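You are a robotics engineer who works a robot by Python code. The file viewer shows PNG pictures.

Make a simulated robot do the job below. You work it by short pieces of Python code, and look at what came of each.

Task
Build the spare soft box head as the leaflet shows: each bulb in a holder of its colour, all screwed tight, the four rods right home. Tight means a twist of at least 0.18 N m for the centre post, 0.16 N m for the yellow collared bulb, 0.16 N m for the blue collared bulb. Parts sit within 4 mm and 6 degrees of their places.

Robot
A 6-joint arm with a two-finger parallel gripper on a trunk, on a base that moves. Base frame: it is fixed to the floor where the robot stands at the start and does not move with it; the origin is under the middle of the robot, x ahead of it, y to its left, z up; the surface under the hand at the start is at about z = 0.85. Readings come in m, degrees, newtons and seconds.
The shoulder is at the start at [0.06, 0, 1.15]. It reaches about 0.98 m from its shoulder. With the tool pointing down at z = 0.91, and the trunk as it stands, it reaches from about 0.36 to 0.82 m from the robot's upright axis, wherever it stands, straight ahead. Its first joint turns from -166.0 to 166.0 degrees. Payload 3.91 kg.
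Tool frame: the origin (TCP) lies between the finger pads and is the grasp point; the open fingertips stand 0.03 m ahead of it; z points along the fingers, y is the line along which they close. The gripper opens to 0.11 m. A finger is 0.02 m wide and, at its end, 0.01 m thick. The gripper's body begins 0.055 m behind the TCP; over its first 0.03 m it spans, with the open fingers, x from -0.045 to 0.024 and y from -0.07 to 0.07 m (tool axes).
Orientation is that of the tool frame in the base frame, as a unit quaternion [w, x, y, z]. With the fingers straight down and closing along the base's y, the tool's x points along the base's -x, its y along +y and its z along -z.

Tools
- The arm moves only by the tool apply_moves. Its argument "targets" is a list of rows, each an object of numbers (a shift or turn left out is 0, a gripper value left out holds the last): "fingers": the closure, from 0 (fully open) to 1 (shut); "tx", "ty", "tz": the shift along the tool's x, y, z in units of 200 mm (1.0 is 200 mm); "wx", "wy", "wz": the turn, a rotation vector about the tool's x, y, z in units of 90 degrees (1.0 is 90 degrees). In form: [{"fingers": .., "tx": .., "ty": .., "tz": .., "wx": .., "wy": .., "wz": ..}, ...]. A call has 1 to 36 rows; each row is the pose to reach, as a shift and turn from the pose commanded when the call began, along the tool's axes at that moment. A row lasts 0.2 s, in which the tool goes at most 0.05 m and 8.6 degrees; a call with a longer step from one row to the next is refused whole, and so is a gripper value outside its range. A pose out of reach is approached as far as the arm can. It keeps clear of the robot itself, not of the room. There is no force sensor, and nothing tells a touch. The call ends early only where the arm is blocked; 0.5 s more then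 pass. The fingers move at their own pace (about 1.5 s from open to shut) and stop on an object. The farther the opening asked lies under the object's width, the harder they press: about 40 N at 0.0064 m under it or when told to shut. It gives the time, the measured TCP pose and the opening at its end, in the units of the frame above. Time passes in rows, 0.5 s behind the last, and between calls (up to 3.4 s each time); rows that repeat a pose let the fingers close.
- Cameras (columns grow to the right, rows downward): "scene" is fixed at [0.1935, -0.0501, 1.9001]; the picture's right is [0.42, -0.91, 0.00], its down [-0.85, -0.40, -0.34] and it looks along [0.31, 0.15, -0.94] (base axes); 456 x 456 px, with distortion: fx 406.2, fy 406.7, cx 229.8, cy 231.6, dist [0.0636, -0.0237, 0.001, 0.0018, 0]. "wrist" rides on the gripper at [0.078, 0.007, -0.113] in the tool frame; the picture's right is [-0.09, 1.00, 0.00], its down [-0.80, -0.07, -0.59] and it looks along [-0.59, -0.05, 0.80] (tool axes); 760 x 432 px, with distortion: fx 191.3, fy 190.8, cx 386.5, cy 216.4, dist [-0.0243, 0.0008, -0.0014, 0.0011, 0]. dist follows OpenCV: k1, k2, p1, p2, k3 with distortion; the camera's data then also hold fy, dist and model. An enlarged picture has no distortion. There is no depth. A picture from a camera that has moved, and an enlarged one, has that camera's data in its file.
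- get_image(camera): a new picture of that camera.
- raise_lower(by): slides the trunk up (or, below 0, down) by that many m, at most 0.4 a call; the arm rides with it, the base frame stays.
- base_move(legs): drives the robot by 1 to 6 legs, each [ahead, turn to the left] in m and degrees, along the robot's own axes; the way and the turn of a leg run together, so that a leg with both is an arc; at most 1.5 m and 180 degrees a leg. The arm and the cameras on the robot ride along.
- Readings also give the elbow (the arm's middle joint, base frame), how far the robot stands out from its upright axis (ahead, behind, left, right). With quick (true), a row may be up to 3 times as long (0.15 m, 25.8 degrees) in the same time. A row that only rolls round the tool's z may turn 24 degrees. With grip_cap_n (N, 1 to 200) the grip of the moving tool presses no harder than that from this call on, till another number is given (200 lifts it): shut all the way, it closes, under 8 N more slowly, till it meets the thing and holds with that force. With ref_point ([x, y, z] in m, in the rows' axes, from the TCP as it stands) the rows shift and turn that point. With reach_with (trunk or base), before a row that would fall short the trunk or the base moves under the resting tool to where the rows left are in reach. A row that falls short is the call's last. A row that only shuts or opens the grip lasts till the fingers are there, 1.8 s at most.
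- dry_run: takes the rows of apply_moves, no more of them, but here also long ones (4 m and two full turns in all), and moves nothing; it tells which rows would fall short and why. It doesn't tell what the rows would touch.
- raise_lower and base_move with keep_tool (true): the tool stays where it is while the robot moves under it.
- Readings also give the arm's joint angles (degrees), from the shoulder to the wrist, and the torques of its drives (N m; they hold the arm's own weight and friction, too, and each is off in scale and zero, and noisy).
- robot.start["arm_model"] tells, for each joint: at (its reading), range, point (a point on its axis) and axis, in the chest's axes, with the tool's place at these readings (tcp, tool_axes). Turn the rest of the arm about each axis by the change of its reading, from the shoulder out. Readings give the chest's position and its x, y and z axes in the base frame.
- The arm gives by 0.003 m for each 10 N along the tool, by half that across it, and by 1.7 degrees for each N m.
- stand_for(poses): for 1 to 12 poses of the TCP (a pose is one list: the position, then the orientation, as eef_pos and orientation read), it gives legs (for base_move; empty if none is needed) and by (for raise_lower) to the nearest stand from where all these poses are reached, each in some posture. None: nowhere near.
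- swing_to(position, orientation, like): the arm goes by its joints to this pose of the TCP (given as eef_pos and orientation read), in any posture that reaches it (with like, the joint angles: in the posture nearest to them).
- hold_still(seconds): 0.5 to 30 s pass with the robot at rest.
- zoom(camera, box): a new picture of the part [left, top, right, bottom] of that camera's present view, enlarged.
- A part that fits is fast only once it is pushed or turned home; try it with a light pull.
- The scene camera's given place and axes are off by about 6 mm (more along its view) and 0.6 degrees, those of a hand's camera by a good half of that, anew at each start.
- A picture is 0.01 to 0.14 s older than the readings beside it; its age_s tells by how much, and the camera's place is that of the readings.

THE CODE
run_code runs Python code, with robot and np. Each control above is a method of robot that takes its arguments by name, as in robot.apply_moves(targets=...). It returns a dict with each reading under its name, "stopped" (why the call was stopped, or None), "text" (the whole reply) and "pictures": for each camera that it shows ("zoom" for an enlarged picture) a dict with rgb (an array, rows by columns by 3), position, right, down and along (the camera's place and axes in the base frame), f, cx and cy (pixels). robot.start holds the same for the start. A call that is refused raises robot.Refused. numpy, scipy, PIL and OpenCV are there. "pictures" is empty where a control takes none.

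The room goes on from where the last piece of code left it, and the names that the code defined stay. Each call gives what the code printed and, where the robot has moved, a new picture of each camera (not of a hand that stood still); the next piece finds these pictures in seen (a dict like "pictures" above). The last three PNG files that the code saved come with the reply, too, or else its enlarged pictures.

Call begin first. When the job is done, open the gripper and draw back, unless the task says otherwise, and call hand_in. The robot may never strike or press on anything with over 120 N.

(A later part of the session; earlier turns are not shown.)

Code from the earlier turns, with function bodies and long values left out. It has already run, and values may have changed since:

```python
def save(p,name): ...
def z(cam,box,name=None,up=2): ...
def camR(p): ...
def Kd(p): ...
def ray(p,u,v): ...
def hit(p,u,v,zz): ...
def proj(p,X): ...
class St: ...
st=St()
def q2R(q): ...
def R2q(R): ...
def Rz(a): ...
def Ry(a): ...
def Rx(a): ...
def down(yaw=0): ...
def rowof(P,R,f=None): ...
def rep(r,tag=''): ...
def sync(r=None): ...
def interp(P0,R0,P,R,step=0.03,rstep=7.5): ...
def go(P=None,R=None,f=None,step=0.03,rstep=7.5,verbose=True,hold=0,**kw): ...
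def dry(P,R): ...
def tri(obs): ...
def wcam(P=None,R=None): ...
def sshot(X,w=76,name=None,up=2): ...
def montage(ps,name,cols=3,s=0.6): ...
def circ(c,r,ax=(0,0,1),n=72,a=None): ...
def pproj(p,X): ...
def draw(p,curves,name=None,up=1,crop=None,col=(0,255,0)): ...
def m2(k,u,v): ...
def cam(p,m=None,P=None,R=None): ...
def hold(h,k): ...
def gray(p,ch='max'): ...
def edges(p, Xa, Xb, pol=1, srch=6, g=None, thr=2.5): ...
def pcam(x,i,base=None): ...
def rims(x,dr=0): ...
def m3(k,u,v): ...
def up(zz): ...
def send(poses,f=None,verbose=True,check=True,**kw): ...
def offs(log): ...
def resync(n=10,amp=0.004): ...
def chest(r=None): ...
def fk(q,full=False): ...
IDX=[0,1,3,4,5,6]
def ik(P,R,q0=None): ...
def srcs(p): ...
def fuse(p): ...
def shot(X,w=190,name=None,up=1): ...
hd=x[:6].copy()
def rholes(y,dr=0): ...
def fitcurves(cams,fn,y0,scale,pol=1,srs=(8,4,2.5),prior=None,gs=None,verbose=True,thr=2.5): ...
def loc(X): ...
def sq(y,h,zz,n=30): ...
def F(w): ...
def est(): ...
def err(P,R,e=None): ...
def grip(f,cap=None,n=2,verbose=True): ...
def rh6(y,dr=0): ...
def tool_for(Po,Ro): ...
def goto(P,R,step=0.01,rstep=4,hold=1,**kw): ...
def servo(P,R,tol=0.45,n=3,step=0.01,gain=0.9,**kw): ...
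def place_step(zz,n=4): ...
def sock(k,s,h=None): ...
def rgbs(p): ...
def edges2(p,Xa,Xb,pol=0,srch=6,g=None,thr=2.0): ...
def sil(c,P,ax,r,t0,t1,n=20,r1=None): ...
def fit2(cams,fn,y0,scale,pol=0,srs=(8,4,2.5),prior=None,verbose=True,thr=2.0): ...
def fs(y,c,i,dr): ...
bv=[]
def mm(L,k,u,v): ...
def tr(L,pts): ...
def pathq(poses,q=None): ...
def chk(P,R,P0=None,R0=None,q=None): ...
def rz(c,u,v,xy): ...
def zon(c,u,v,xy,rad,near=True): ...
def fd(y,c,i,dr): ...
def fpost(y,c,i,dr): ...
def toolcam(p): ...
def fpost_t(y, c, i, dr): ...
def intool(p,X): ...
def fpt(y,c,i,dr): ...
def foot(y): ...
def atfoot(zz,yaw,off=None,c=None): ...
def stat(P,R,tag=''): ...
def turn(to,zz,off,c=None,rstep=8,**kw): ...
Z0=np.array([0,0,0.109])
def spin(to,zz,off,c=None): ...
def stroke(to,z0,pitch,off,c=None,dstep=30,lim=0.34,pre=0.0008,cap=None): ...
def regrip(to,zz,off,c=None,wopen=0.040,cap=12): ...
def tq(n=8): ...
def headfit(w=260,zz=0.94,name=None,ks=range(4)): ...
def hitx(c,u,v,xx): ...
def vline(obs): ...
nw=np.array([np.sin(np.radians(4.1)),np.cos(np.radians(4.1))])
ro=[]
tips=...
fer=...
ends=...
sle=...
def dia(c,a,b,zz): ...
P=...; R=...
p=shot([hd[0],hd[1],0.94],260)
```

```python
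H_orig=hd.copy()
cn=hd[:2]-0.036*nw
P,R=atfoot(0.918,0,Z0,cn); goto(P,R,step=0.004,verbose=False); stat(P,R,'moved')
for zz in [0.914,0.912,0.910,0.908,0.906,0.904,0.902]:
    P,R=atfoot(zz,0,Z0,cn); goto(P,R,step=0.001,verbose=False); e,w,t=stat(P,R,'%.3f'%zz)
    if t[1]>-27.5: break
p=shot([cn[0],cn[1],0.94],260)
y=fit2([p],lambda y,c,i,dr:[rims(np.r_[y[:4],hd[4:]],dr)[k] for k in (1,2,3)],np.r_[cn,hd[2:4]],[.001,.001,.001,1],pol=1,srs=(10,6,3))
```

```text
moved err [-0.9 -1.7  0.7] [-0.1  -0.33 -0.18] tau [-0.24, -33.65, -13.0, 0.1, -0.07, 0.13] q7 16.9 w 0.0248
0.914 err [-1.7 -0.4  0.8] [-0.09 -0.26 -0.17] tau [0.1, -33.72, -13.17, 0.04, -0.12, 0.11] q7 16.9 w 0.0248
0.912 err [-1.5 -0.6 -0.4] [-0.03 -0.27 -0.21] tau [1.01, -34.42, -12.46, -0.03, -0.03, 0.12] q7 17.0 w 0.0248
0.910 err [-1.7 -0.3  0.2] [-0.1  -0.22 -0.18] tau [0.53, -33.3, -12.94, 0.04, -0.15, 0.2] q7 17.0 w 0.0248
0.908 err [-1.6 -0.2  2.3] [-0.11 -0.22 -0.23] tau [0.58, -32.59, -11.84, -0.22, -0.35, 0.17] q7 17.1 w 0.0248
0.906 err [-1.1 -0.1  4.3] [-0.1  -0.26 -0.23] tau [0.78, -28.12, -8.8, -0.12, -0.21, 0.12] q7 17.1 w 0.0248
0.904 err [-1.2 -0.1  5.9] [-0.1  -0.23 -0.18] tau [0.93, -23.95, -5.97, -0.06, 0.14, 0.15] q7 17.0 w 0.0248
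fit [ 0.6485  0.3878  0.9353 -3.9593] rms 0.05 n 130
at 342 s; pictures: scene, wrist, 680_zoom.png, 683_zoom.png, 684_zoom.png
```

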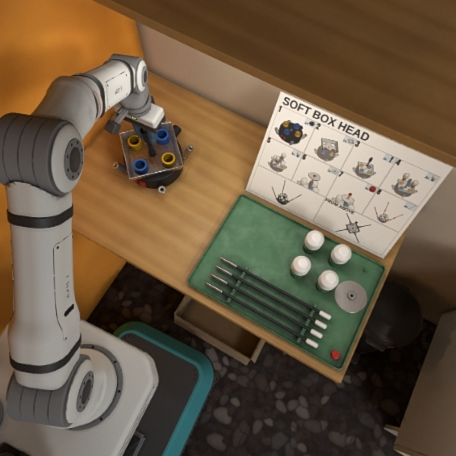

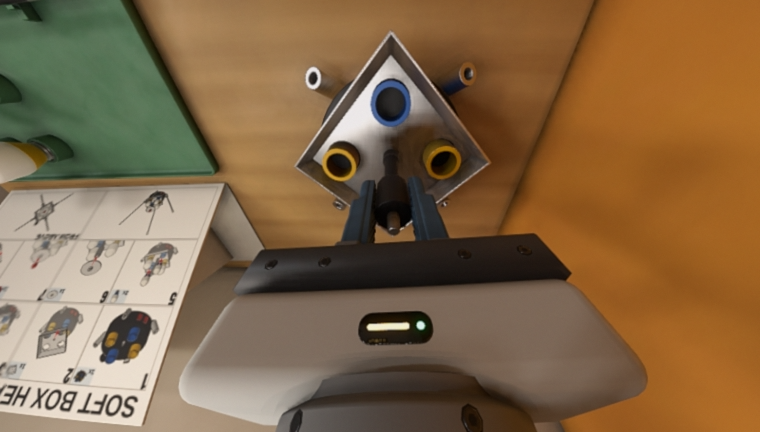

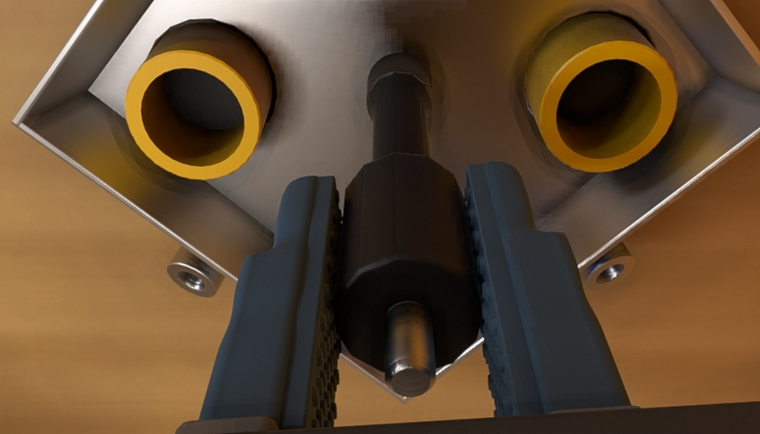

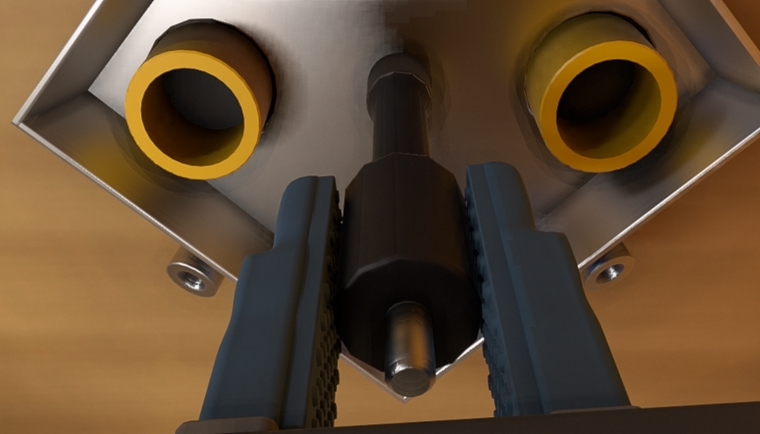

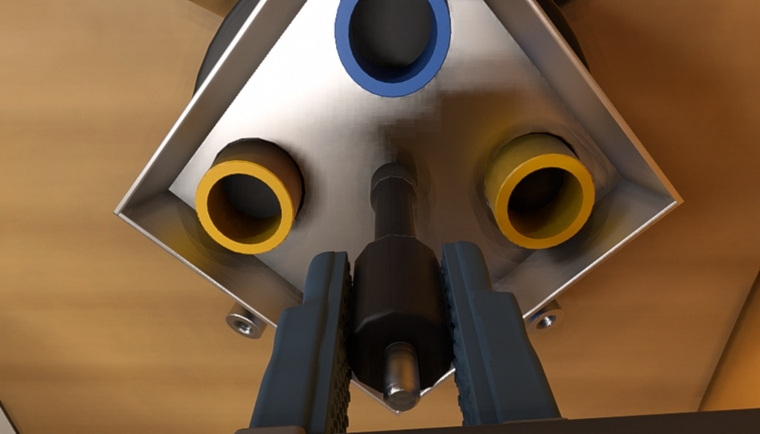

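```python
hd[:2]=y[:2]
grip(F(0.05),n=3)
go(st.P+[0,0,0.075],step=0.012,hold=2); st.bP[:]=0; st.bR[:]=0
hv=[]
for yaw in (0,-90,45,135):
    if yaw==45: go(R=down(0),rstep=20,verbose=False)
    go([hd[0],hd[1],1.09],down(yaw),rstep=8,hold=2,verbose=False); hv.append(shot([hd[0],hd[1],0.93],220))
y=fit2(hv,lambda y,c,i,dr:rims(np.r_[y[:2],hd[2],y[2],hd[4:]],dr),[hd[0],hd[1],hd[3]],[.001,.001,1],pol=1,srs=(6,3))
hd[:2]=y[:2]; hd[3]=y[2]; print(hd,np.linalg.norm(hd[:2]-H_orig[:2]))
montage([draw(c,rims(hd)) for c in hv],'a.png',2,1)
```

```text
t=344.2 P [0.6502 0.3878 1.012 ] dP mm [-0.7  0.2 -0.8] dR [-0.21  0.11  0.07] w 0.0499 
   q [-17.3, 42.3, 0.0, 86.6, -0.2, 50.9, 17.0] tau [-0.06, -23.66, 0.1, -7.21, -0.03, -0.04, 0.23] 
 t=346.3 P [0.6481 0.3883 1.0895] dP mm [-2.8  0.7  1.7] dR [-0.21  0.11  0.07] w 0.0499 
   q [-17.5, 36.8, 0.0, 83.5, -0.2, 59.5, 17.1] tau [0.16, -22.48, 0.2, -8.23, 0.01, -0.01, 0.17] 
fit [ 0.649   0.3881 -3.9676] rms 0.33 n 727
[ 0.649   0.3881  0.9353 -3.9676  0.0548  0.0135] 0.03612082085313269
at 356 s; pictures: scene, wrist, a.png
```

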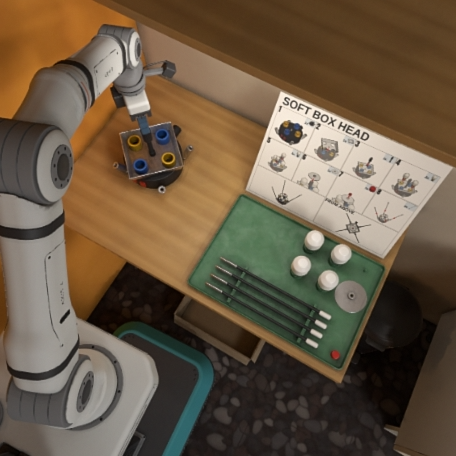

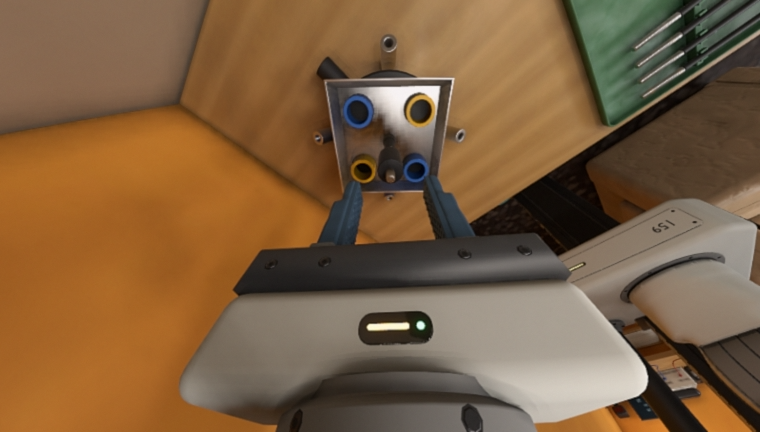

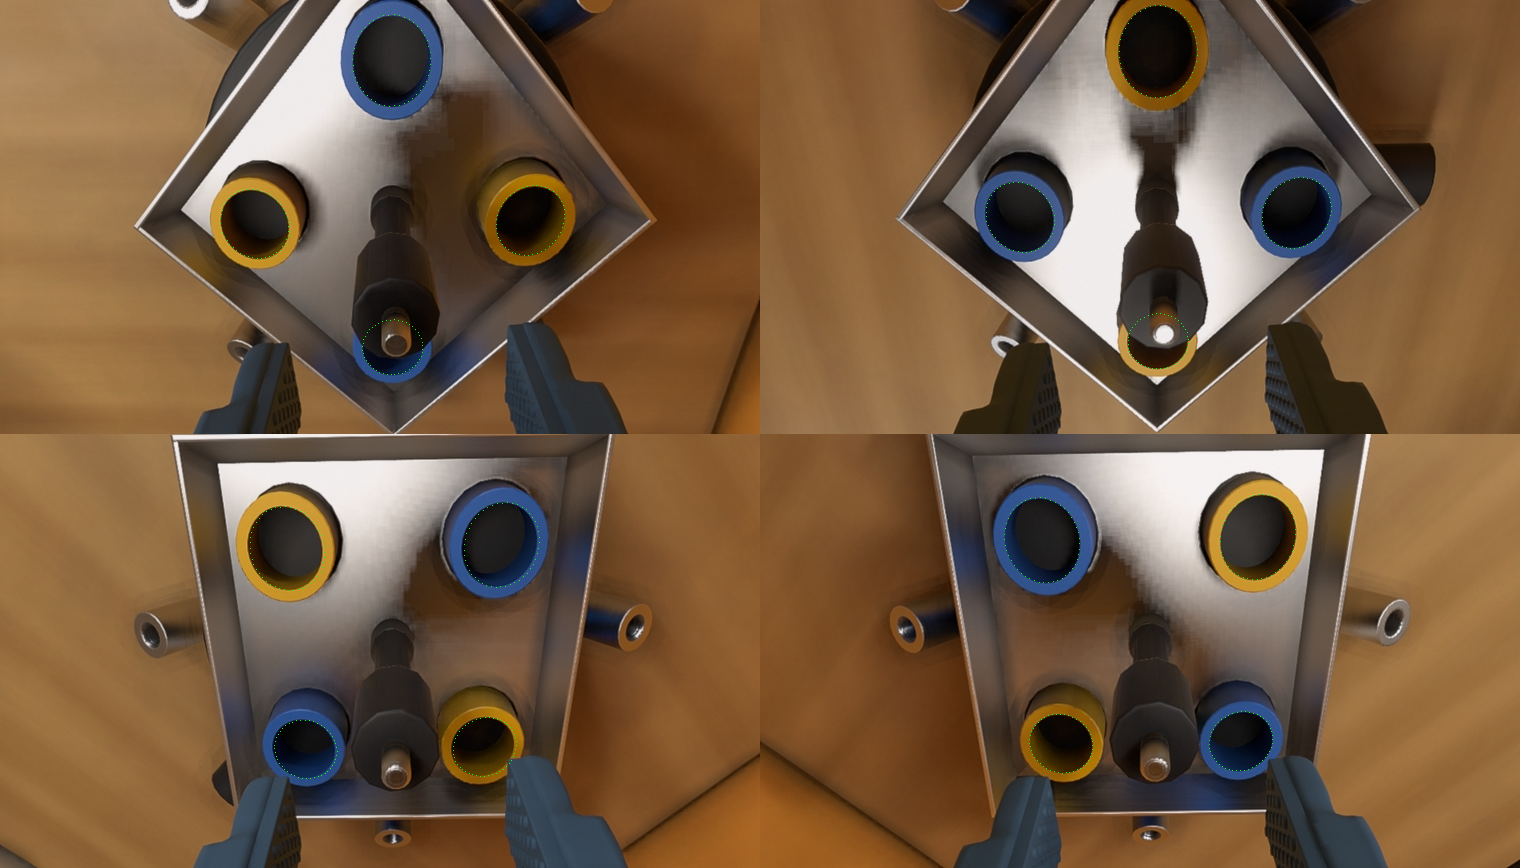

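```python
B0=dict(bnr=[0.5212,-0.1833],bnl=[0.5264,-0.1075],yfr=[0.599,-0.1886],yfl=[0.604,-0.113])
def fb(y,c,i,dr):
    P=np.array([y[0],y[1],0]); return sil(c,P,up(1),y[2]+dr,0.904,0.928)
B={}
for k,v in B0.items():
    B[k]=fit2([bv[1],bv[3],bv[0]] if k!='bnr' else [bv[1],bv[3]],fb,v+[0.0223],[.001]*3,pol=-1,srs=(8,4,2.5),prior=[.003,.003,.0003])
montage([draw(c,sum([fb(y,c,0,0) for y in B.values()],[])) for c in bv],'a.png',2,1)
go([0.62,0.2,1.10],down(60),verbose=False,f=F(0.06))
go([B['yfl'][0],B['yfl'][1],1.05],down(-50),verbose=False)
servo([B['yfl'][0],B['yfl'][1],0.99],down(-50),n=1,step=0.01)
p=shot([B['yfl'][0],B['yfl'][1],0.91],160); draw(p,fb(B['yfl'],p,0,0)+[circ([B['yfl'][0],B['yfl'][1],0.941],0.0115,n=30)],'b.png');
```

```text
fit [ 0.5206 -0.1824  0.0225] rms 0.12 n 83
fit [ 0.5261 -0.1076  0.0224] rms 0.15 n 123
fit [ 0.599  -0.1876  0.0227] rms 0.18 n 103
fit [ 0.6044 -0.1124  0.0225] rms 0.14 n 69
  err [-0.01 -0.3  -0.13] [ 0.09 -0.02  0.09]
at 364 s; pictures: scene, wrist, a.png, b.png
```

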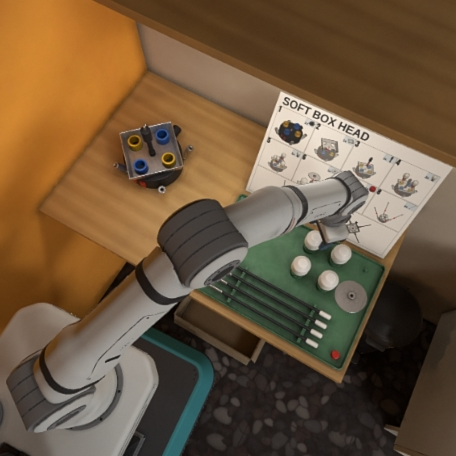

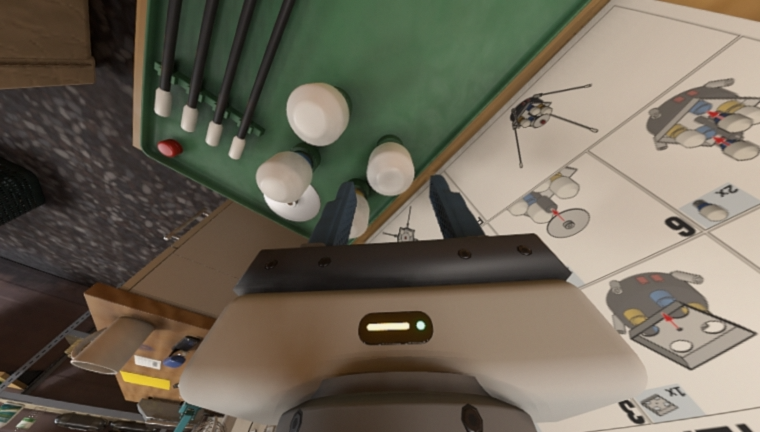

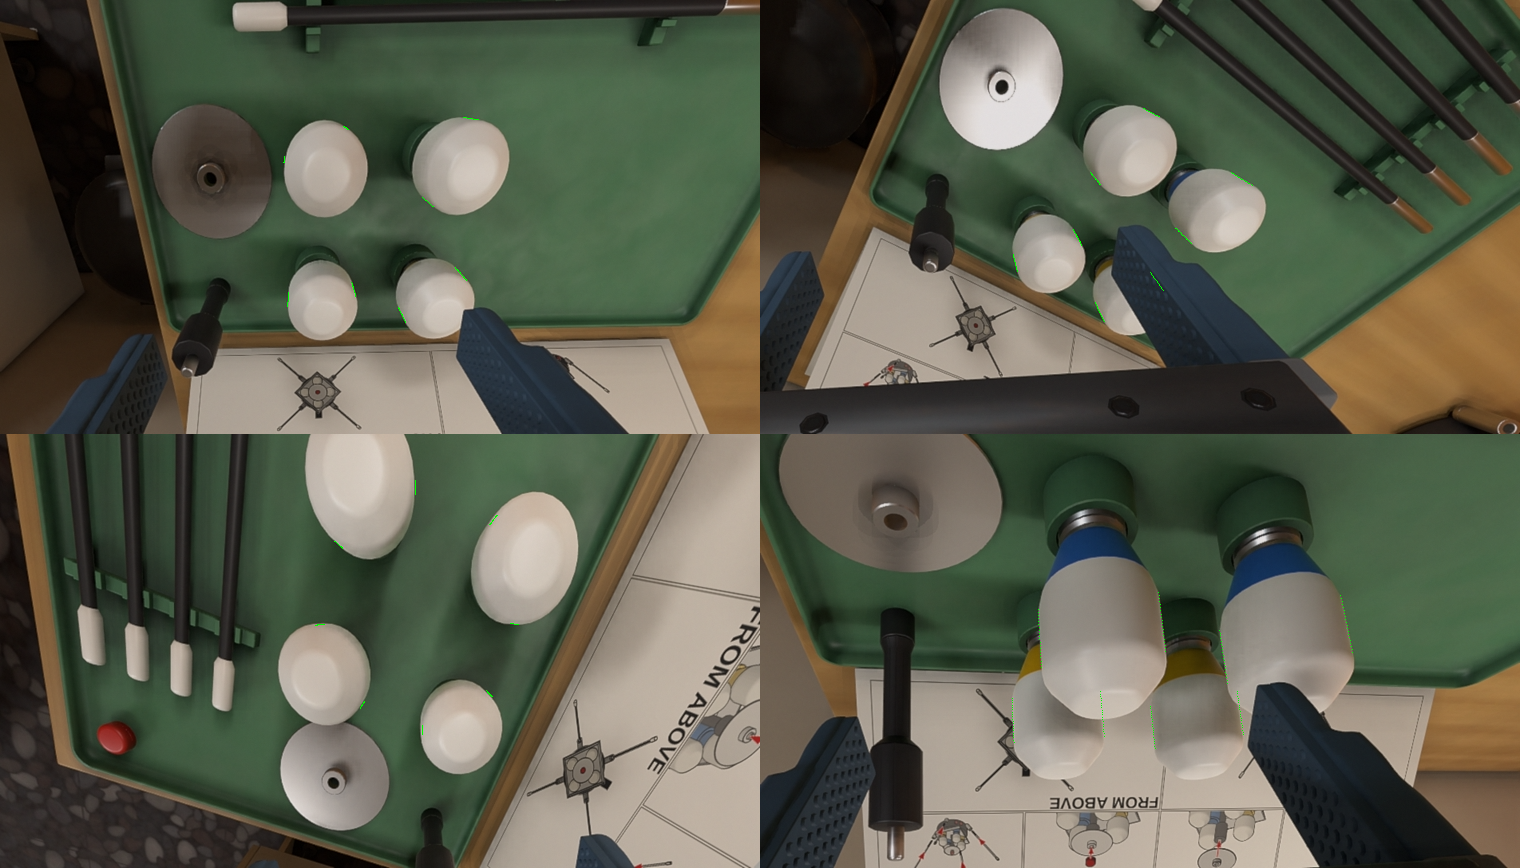

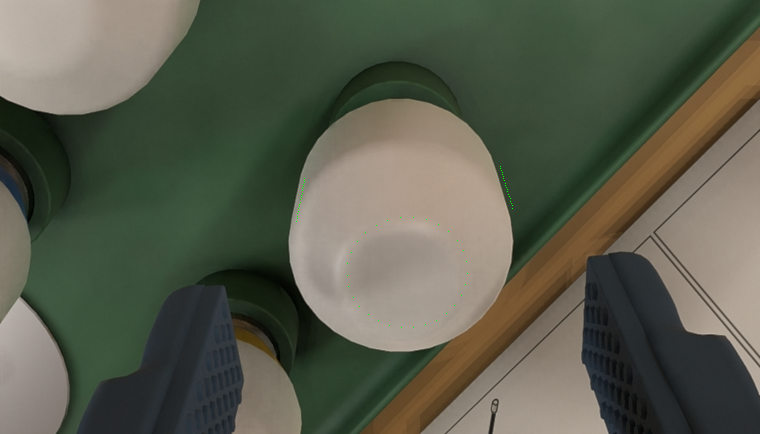

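```python
def arcs(c,P,ax,r,t,near,half=70,n=15):
    ax=np.array(ax,float)/np.linalg.norm(ax); v=c['position']-P; v=v-ax*(v@ax); v/=np.linalg.norm(v); w=np.cross(ax,v)
    a=np.radians(np.linspace(-half,half,n))+(0 if near else np.pi)
    return P+ax*t+r*(np.outer(np.cos(a),v)+np.outer(np.sin(a),w))
def fb2(y,c,i,dr):
    P=np.array([y[0],y[1],0]); return sil(c,P,up(1),y[2]+dr,0.904,0.926)+[arcs(c,P,up(1),y[2]+dr,y[3],True,50),arcs(c,P,up(1),y[2]+dr,y[4],False,70)]
y=fit2([p,bv[1],bv[0]],fb2,list(B['yfl'])+[0.900,0.930],[.001]*5,pol=-1,srs=(12,6,3),prior=[.003,.003,.0003,.005,.005])
draw(p,fb2(y,p,0,0),'a.png'); BZ=y[2:].copy()
def bulbxy(p,xy):
    return fit2([p],lambda y,c,i,dr:fb2(np.r_[y,BZ],c,i,dr),xy[:2],[.001]*2,pol=-1,srs=(12,6,3),prior=[.003,.003])
xy=bulbxy(p,y); B['yfl'][:2]=(xy+y[:2])/2
servo([B['yfl'][0],B['yfl'][1],0.938],down(-50),n=2,step=0.008)
pb=shot(st.P+st.R[:,2]*0.02,190,'b.png')
```

```text
fit [ 0.6036 -0.1132  0.0225  0.9041  0.9312] rms 0.27 n 187
fit [ 0.6036 -0.1132] rms 0.16 n 72
  err [-1.39 -1.08  1.59] [ 0.02 -0.09  0.04]
  err [-0.14  1.31 -0.13] [ 0.07 -0.11  0.01]
  err [-0.01 -0.47 -0.94] [ 0.04 -0.14  0.11]
at 367 s; pictures: scene, wrist, a.png, b.png
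```

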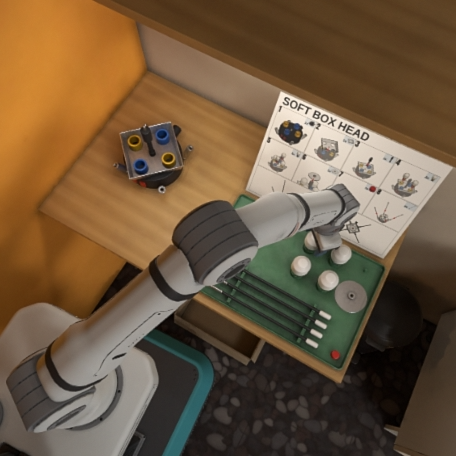

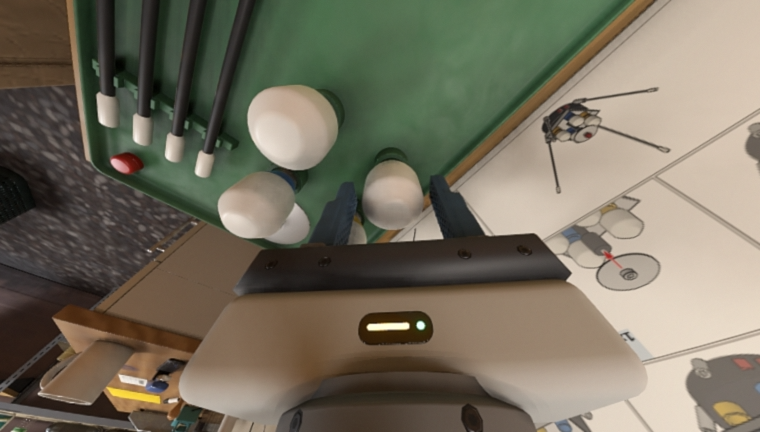

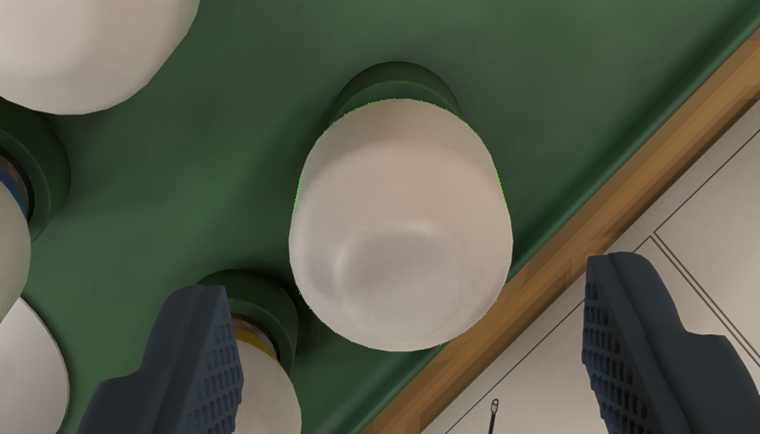

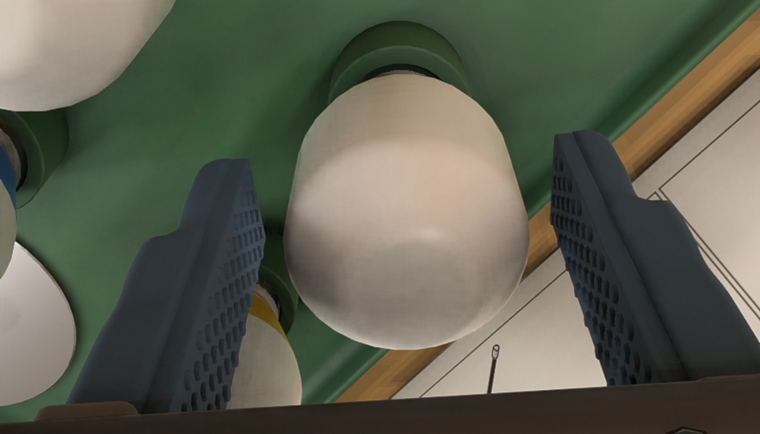

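```python
grip(F(0.049),cap=10,n=2,verbose=False)
grip(1.0,cap=10,n=4)
p1=shot(st.P+st.R[:,2]*0.03,190)
go(st.P+[0,0,0.03],step=0.005,hold=1)
go(st.P+[0,0,0.09],step=0.015,hold=1)
p2=shot(st.P+st.R[:,2]*0.03,190)
def fbt(y,c,i,dr):
    # tool frame: y = x,y,z of the bulb's top centre, tilts
    P=np.array(y[:3]); ax=np.array([np.radians(y[3]),np.radians(y[4]),1.]); ax/=np.linalg.norm(ax)
    return [arcs(c,P,ax,BZ[0]+dr,0.941-BZ[1],True,55),arcs(c,P,ax,BZ[0]+dr,0.941-BZ[2],False,50)]
for q in (pb,p1,p2):
    y0=np.r_[intool(pb,[*B['yfl'][:2],0.941]),0,0]
    y=fit2([toolcam(q)],fbt,y0,[.001]*3+[.5,.5],pol=0,srs=(7,4),prior=[.001,.001,.001,.5,.5]); print(y0)
montage([draw(toolcam(q),fbt(y,toolcam(q),0,0)+[circ(np.r_[y[:2],y[2]+0.088],0.013,n=40)]) for q in (p1,p2)],'a.png',2,1)
sshot(st.P-[0,0,0.05],76,'b.png');
```

```text
t=370.0 P [ 0.6049 -0.1137  0.9381] dP mm [-0.1 -0.3  1.4] dR [ 0.03 -0.03  0.15] w 0.0442 
   q [30.5, 51.4, 0.0, 82.0, -0.2, 46.8, 19.0] tau [0.14, -25.83, 0.24, -6.98, 0.01, -0.09, 0.19] 
 t=371.7 P [ 0.6066 -0.1135  0.9677] dP mm [ 1.6 -0.1  1. ] dR [ 0.03 -0.03  0.15] w 0.0442 
   q [30.5, 48.8, 0.0, 81.7, -0.2, 49.6, 19.0] tau [0.2, -25.75, 0.28, -7.68, 0.03, -0.02, 0.12] 
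 t=373.5 P [ 0.6061 -0.1116  1.0594] dP mm [1.1 1.8 2.7] dR [ 0.03 -0.03  0.15] w 0.0442 
   q [30.3, 41.6, 0.0, 79.4, -0.2, 59.0, 19.1] tau [0.48, -24.25, 0.13, -8.35, -0.01, 0.01, 0.16] 
fit [ 0.0006 -0.0001 -0.0047 -0.0026 -0.0545] rms 0.44 n 35
[ 0.0003  0.0003 -0.0039  0.      0.    ]
fit [ 0.0011 -0.0001 -0.0047  0.0779 -0.0676] rms 0.47 n 35
[ 0.0003  0.0003 -0.0039  0.      0.    ]
fit [ 0.0012  0.     -0.0041  0.0827 -0.063 ] rms 0.48 n 35
[ 0.0003  0.0003 -0.0039  0.      0.    ]
at 373 s; pictures: scene, wrist, a.png, b.png
```

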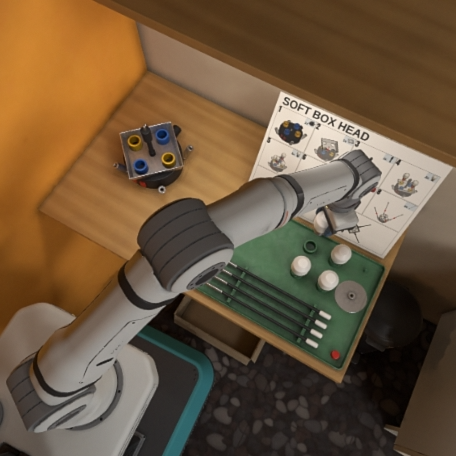

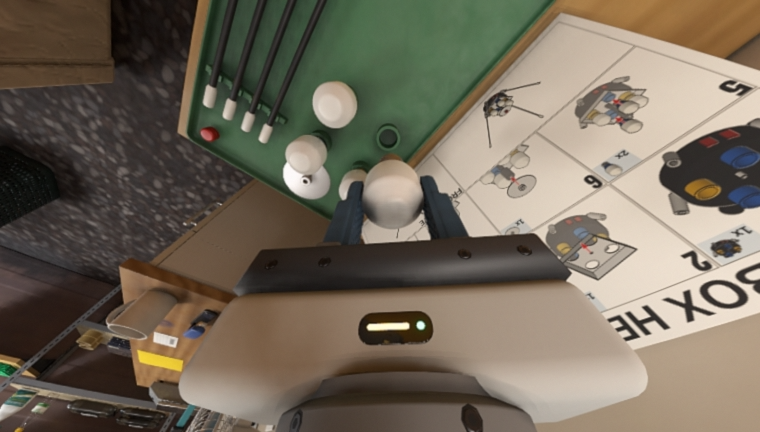

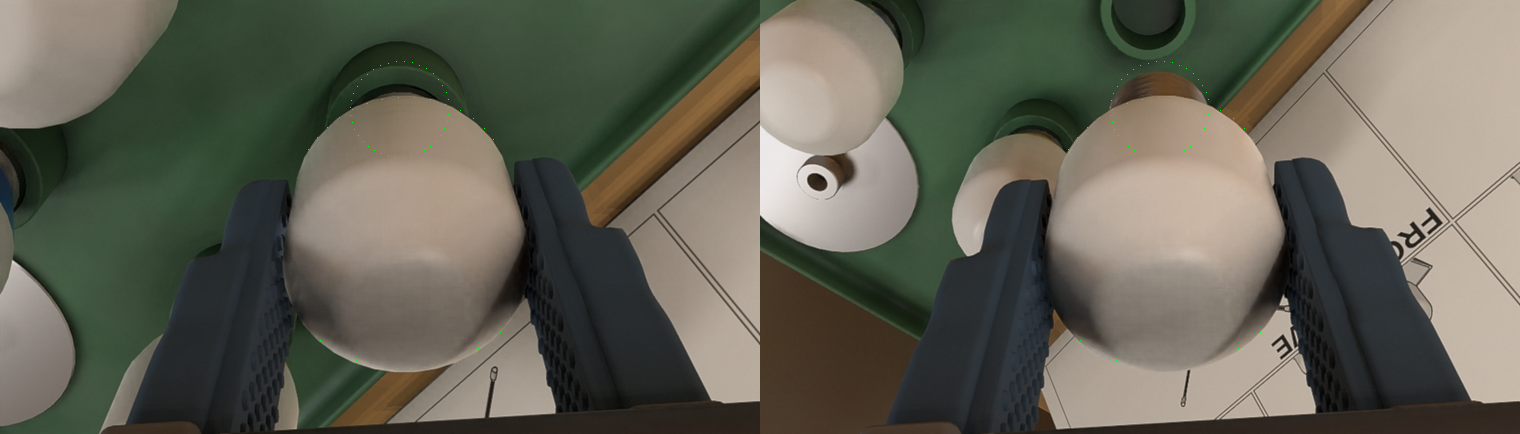

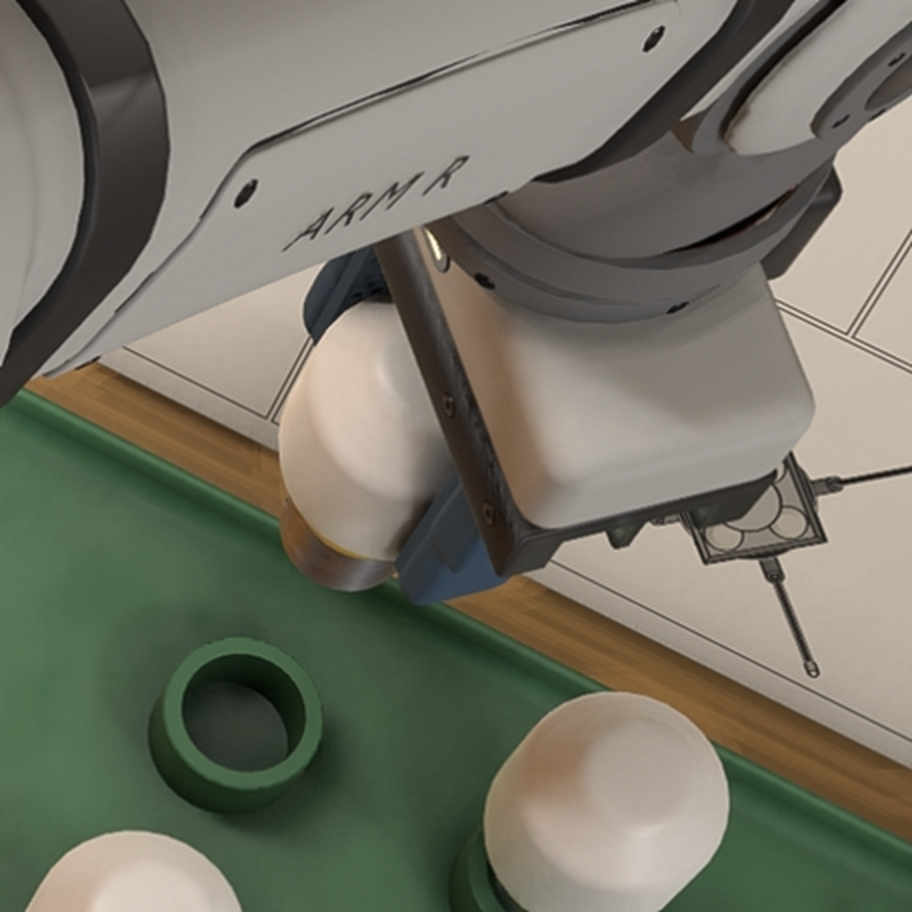

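```python
BT=np.array([0.0005,0,0.084])
ck=hold(hd,1)[:2]
go([0.56,0.0,1.10],down(0),verbose=False,step=0.025)
go([0.53,0.42,1.10],down(100),verbose=False,step=0.025)
st.bP[:]=0; st.bR[:]=0
go([ck[0]-0.05,ck[1]+0.01,1.085],down(120),verbose=False,step=0.015)
go([ck[0],ck[1],1.06],down(125),step=0.012,hold=2)
p=shot([hd[0],hd[1]+0.02,0.94],260); draw(p,rims(hd),'c.png')
st.yaw=125
servo(*atfoot(0.938,125,BT,ck),n=2,step=0.006)
p=shot([ck[0],ck[1],0.94],127); draw(p,rims(hd),'a.png'); sshot([ck[0],ck[1],0.95],60,'b.png');
```

```text
t=382.4 P [0.6512 0.442  1.0589] dP mm [-1.6 -0.7 -1.1] dR [-0.31 -0.1  -0.03] w 0.0442 
   q [-22.1, 41.4, 0.0, 80.0, -0.4, 58.6, -103.3] tau [-0.14, -24.83, 0.3, -7.87, -0.08, -0.22, 0.23] 
  err [-1.55 -0.05 -0.67] [-0.32 -0.13 -0.04]
  err [ 0.15 -0.28 -0.88] [ 0.14  0.1  -0.14]
  err [-0.17 -0.98  0.97] [0.16 0.08 0.41]
at 386 s; pictures: scene, wrist, c.png, a.png, b.png
```

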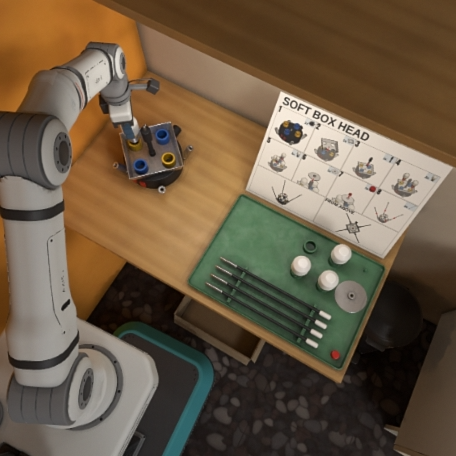

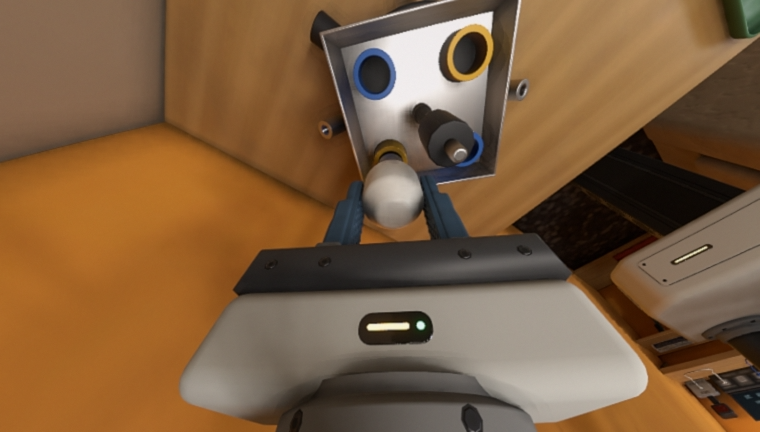

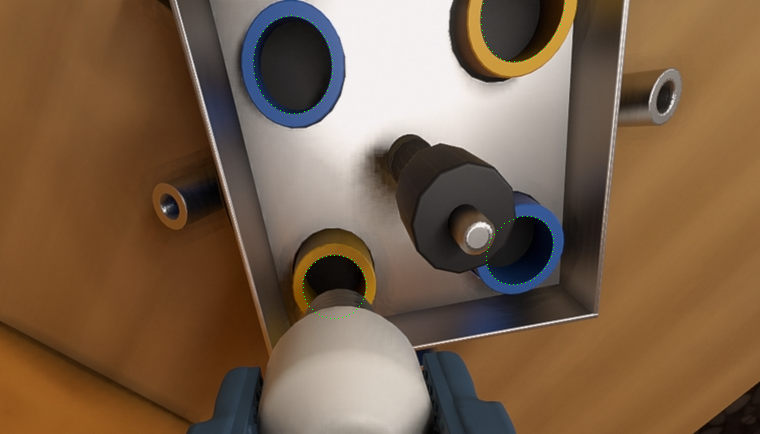

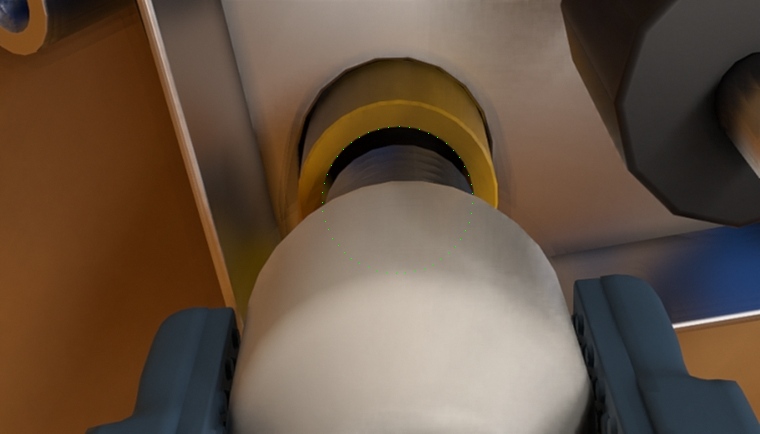

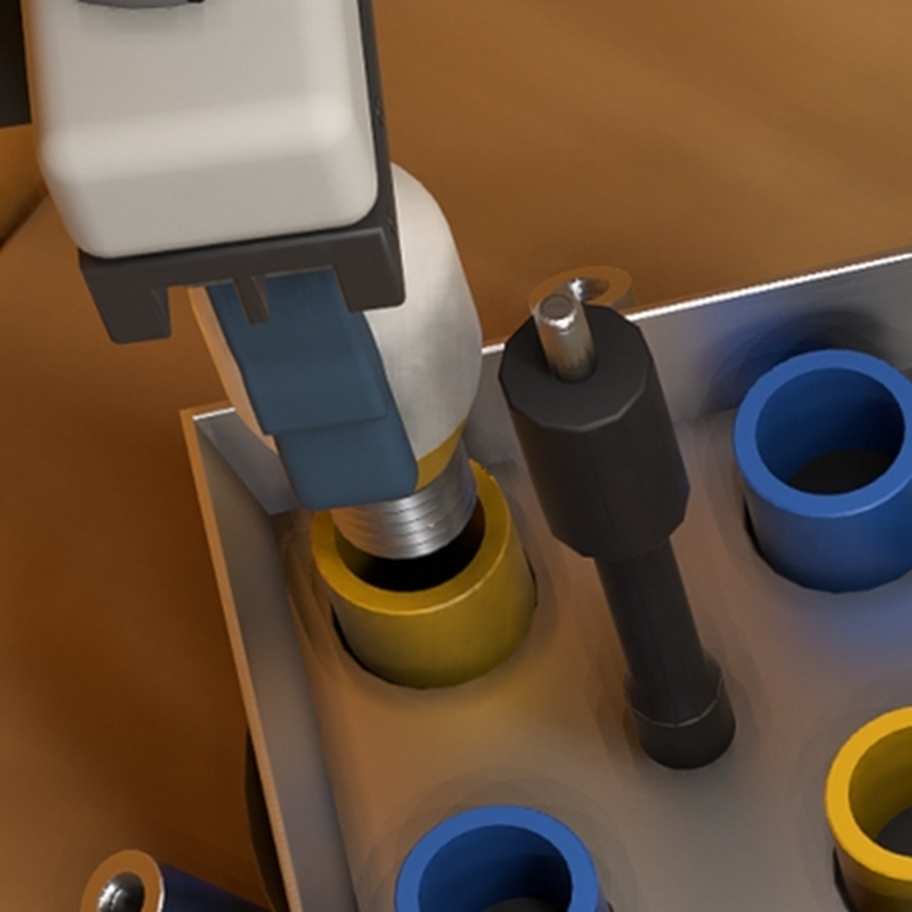

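```python
def sink(zs,off,c,dlim=2.8):
    t0=st.last['joint torques']; base=t0[1]+t0[3]
    for zz in zs:
        P,R=atfoot(zz,st.yaw,off,c); goto(P,R,step=0.002,verbose=False); e,w,t=stat(P,R,'%.4f'%zz)
        if t[1]+t[3]-base>dlim and e[2]>1.5: return zz,zz+e[2]/1000
    return None
st.bP*=0.7; st.bR*=0.4
res_=sink(np.arange(0.935,0.906,-0.002),BT,ck,3.5); print(res_)
p=shot([ck[0],ck[1],0.96],190,'a.png'); sshot([ck[0],ck[1],0.95],60,'b.png');
```

```text
0.9350 err [-0.5 -0.6  0.5] [0.18 0.14 0.38] tau [0.07, -25.71, -7.37, 0.0, -0.16, 0.13] q7 -104.2 w 0.0442
0.9330 err [-0.1 -0.5  2. ] [0.18 0.14 0.38] tau [0.14, -24.43, -7.99, -0.03, -0.16, 0.17] q7 -104.2 w 0.0442
0.9310 err [-1.4 -0.1  1.7] [0.16 0.11 0.43] tau [0.34, -25.65, -7.49, -0.05, -0.1, 0.17] q7 -104.2 w 0.0442
0.9290 err [-1.2 -0.1  1.4] [0.15 0.16 0.47] tau [0.56, -25.04, -7.36, 0.01, -0.16, 0.18] q7 -104.2 w 0.0442
0.9270 err [0.3 0.6 1.7] [0.18 0.11 0.41] tau [0.18, -25.59, -7.36, -0.03, -0.12, 0.17] q7 -104.2 w 0.0442
0.9250 err [-0.9 -0.6  1.2] [0.15 0.15 0.43] tau [0.25, -25.28, -7.46, -0.01, -0.12, 0.14] q7 -104.2 w 0.0442
0.9230 err [-0.4 -0.5  0.9] [0.12 0.11 0.44] tau [0.38, -24.99, -7.53, 0.0, -0.17, 0.12] q7 -104.2 w 0.0442
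0.9210 err [-0.6  0.5  1.6] [0.06 0.13 0.38] tau [-1.21, -24.94, -7.37, 0.11, -0.26, 0.2] q7 -104.0 w 0.0442
0.9190 err [-1.5  0.8  1.8] [-0.05  0.12  0.48] tau [0.31, -25.15, -6.42, 0.24, 0.2, 0.12] q7 -103.9 w 0.0442
0.9170 err [-0.9  0.5  3.8] [-0.03  0.1   0.45] tau [-0.1, -22.1, -6.29, 0.11, -0.19, 0.16] q7 -103.9 w 0.0442
(np.float64(0.917), np.float64(0.9208052545979366))
at 391 s; pictures: scene, wrist, a.png, b.png
```

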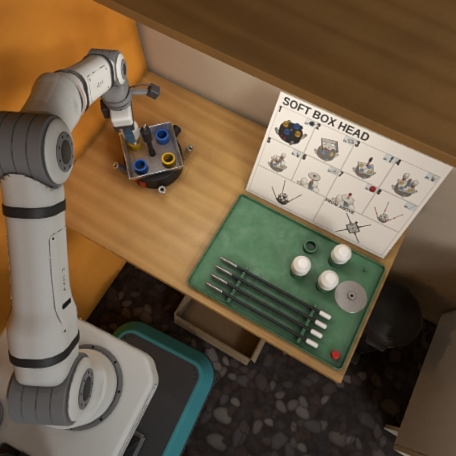

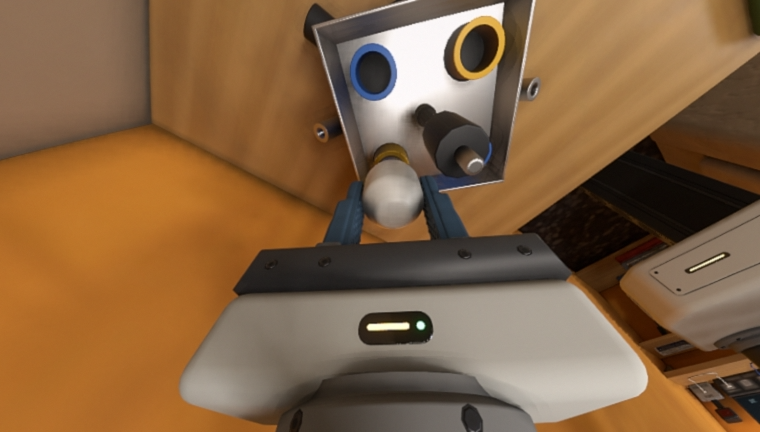

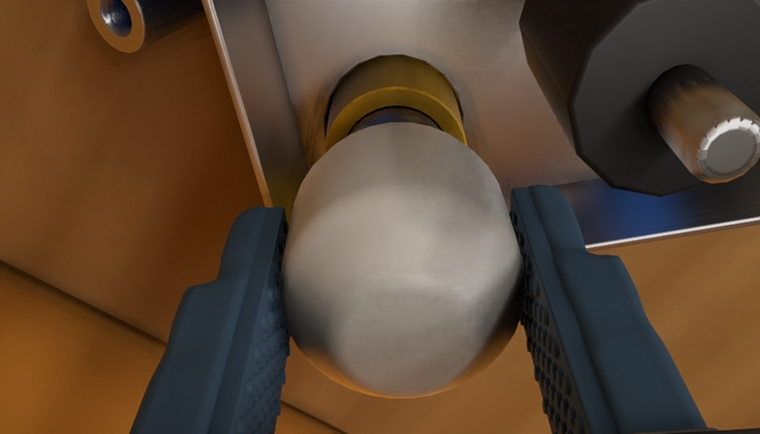

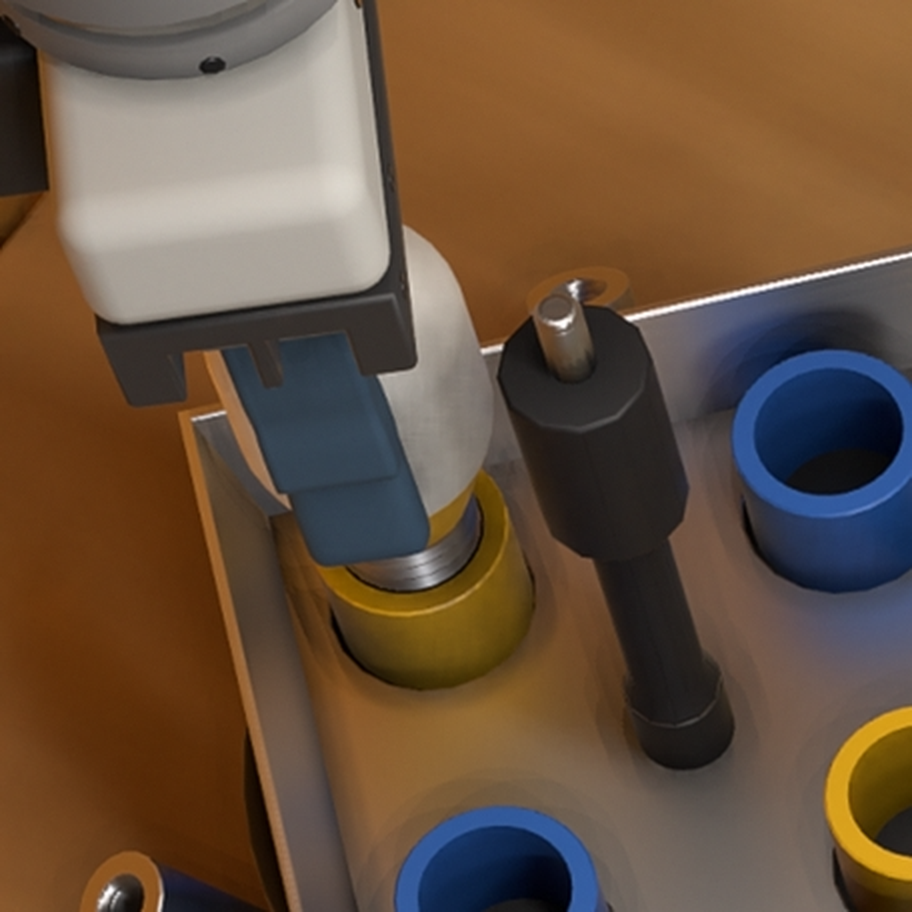

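```python
def stroke2(to,zact,off,c,dstep=30,lim=0.36,pre=0.003,pitch=0.0036,cap=None):
    # keeps the command about pre under the measured height
    while st.yaw>to+1e-6:
        nx=max(to,st.yaw-dstep); zz=zact-pre-pitch*(st.yaw-nx)/360
        P,R=turn(nx,zz,off,c,**({} if cap is None else dict(grip_cap_n=cap)))
        e,w=err(P,R); t=st.last['joint torques']; zact=0.4*(zact-pitch*dstep/360)+0.6*(zz+e[2]/1000)
        print('%4d z %.1f'%(nx,zz*1000+e[2]),'exy',np.round(e[:2],1),'eyaw %.2f'%w[2],'tau',[t[i] for i in IDX],'w',st.last['grip_width'])
        if t[6]>lim: return True,zact
    return False,zact
st.bR[2]=0
tight,za=stroke2(20,0.9208,BT,ck)
p=shot([ck[0],ck[1],0.97],260,'a.png'); sshot([ck[0],ck[1],0.97],60,'b.png');
```

```text
95 z 920.5 exy [-0.5  0.9] eyaw 0.15 tau [1.54, -22.74, -5.83, -0.5, -0.29, 0.17] w 0.0442
  65 z 919.7 exy [-0.6  0.8] eyaw 0.14 tau [2.23, -21.54, -5.29, -0.41, 0.28, 0.14] w 0.0442
  35 z 919.9 exy [0.5 0.7] eyaw 0.02 tau [0.12, -22.34, -5.9, -0.04, -0.21, 0.2] w 0.0442
  20 z 919.6 exy [0.4 0.6] eyaw 0.16 tau [0.66, -22.13, -5.08, 0.07, 0.35, 0.14] w 0.0442
at 396 s; pictures: scene, wrist, a.png, b.png
```

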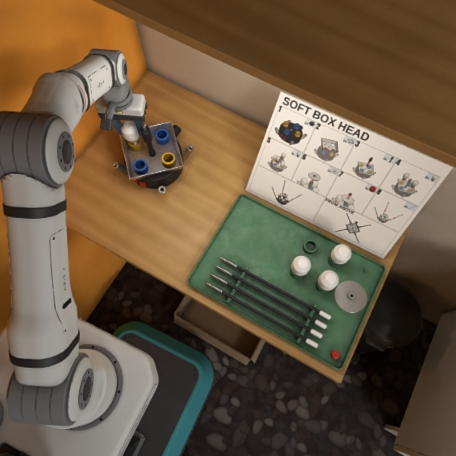

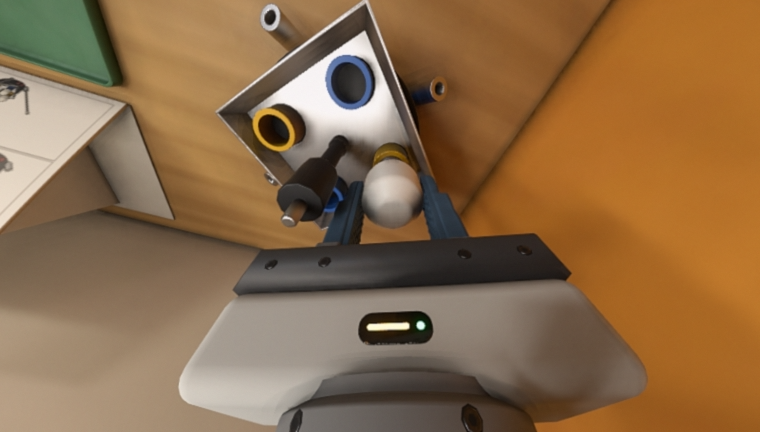

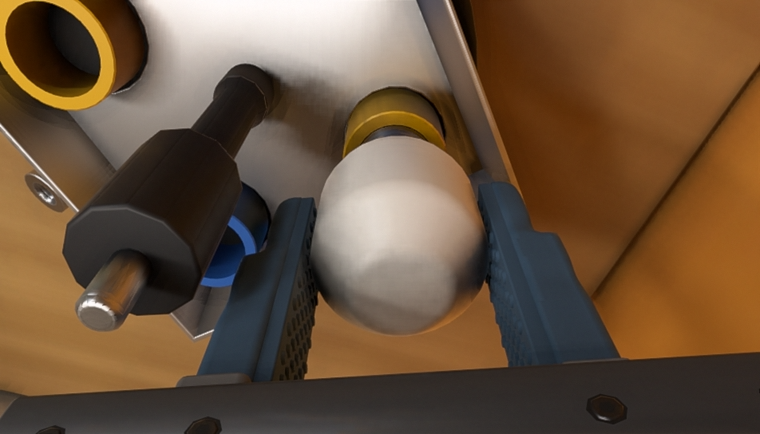

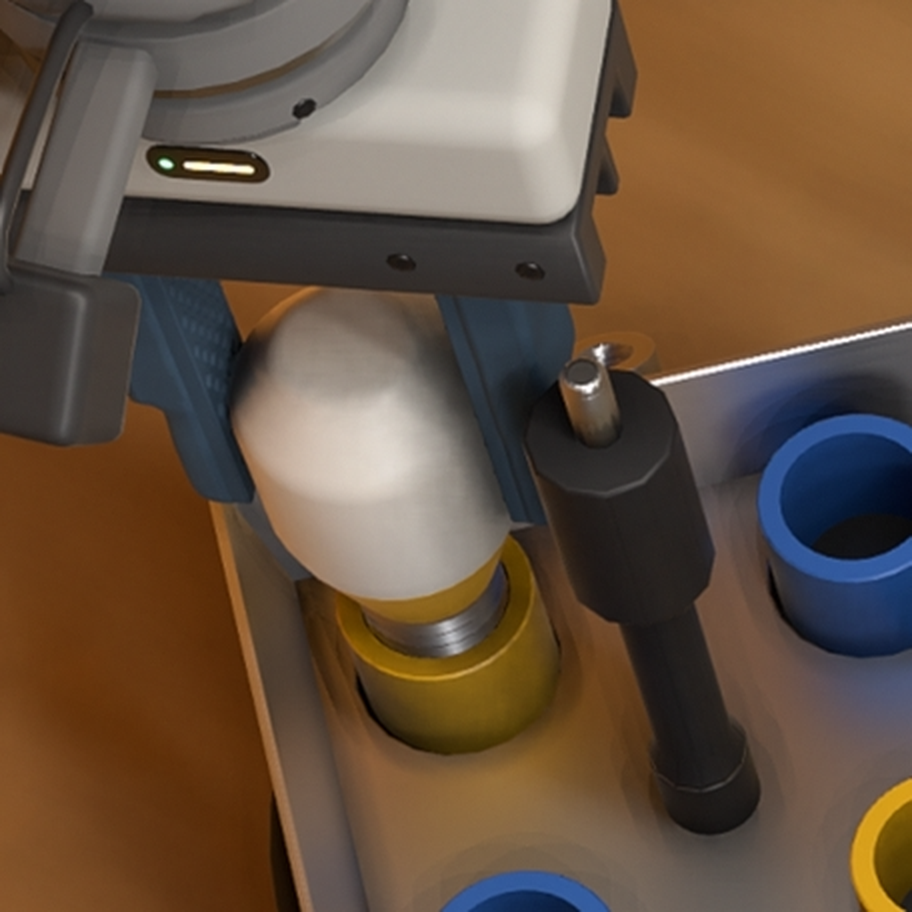

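```python
tight,za=stroke2(-4,za,BT,ck,dstep=12)
p=shot([ck[0],ck[1],0.97],260,'a.png')
tight,za=stroke2(-130,za,BT,ck,dstep=32)
P,R=atfoot(za+0.0015,st.yaw,BT,ck); goto(P,R,step=0.002,verbose=False); stat(P,R,'pull')
P,R=atfoot(za-0.0005,st.yaw,BT,ck); goto(P,R,step=0.002,verbose=False); stat(P,R,'rest')
p=shot([ck[0],ck[1],0.97],260,'b.png')
```

```text
8 z 919.7 exy [-0.1  0.2] eyaw 0.00 tau [2.0, -23.57, -5.53, -0.38, 0.19, 0.16] w 0.0442
  -4 z 919.2 exy [0.2 0.5] eyaw -0.01 tau [2.13, -23.05, -5.4, -0.43, 0.31, 0.17] w 0.0442
 -36 z 918.6 exy [ 0.1 -0. ] eyaw 0.08 tau [0.56, -21.74, -5.26, -0.04, 0.23, 0.23] w 0.0442
 -68 z 918.5 exy [-0.4  0.1] eyaw 0.10 tau [0.21, -22.44, -6.01, 0.0, -0.36, 0.26] w 0.0442
-100 z 918.8 exy [-0.3  0.4] eyaw 0.14 tau [0.36, -22.6, -5.63, -0.09, -0.4, 0.22] w 0.0442
-130 z 917.8 exy [-0.8  0.4] eyaw 0.08 tau [0.52, -22.48, -5.69, -0.13, -0.3, 0.04] w 0.0442
pull err [-0.7  0.3 -1.2] [-0.17  0.11  0.02] tau [0.14, -29.17, -9.84, -0.12, -0.75, 0.22] q7 151.5 w 0.0442
rest err [-1.   0.6  0.5] [-0.22  0.03  0.04] tau [-1.71, -27.38, -9.27, 0.3, -0.22, 0.1] q7 151.6 w 0.0442
at 403 s; pictures: scene, wrist, a.png, b.png
```

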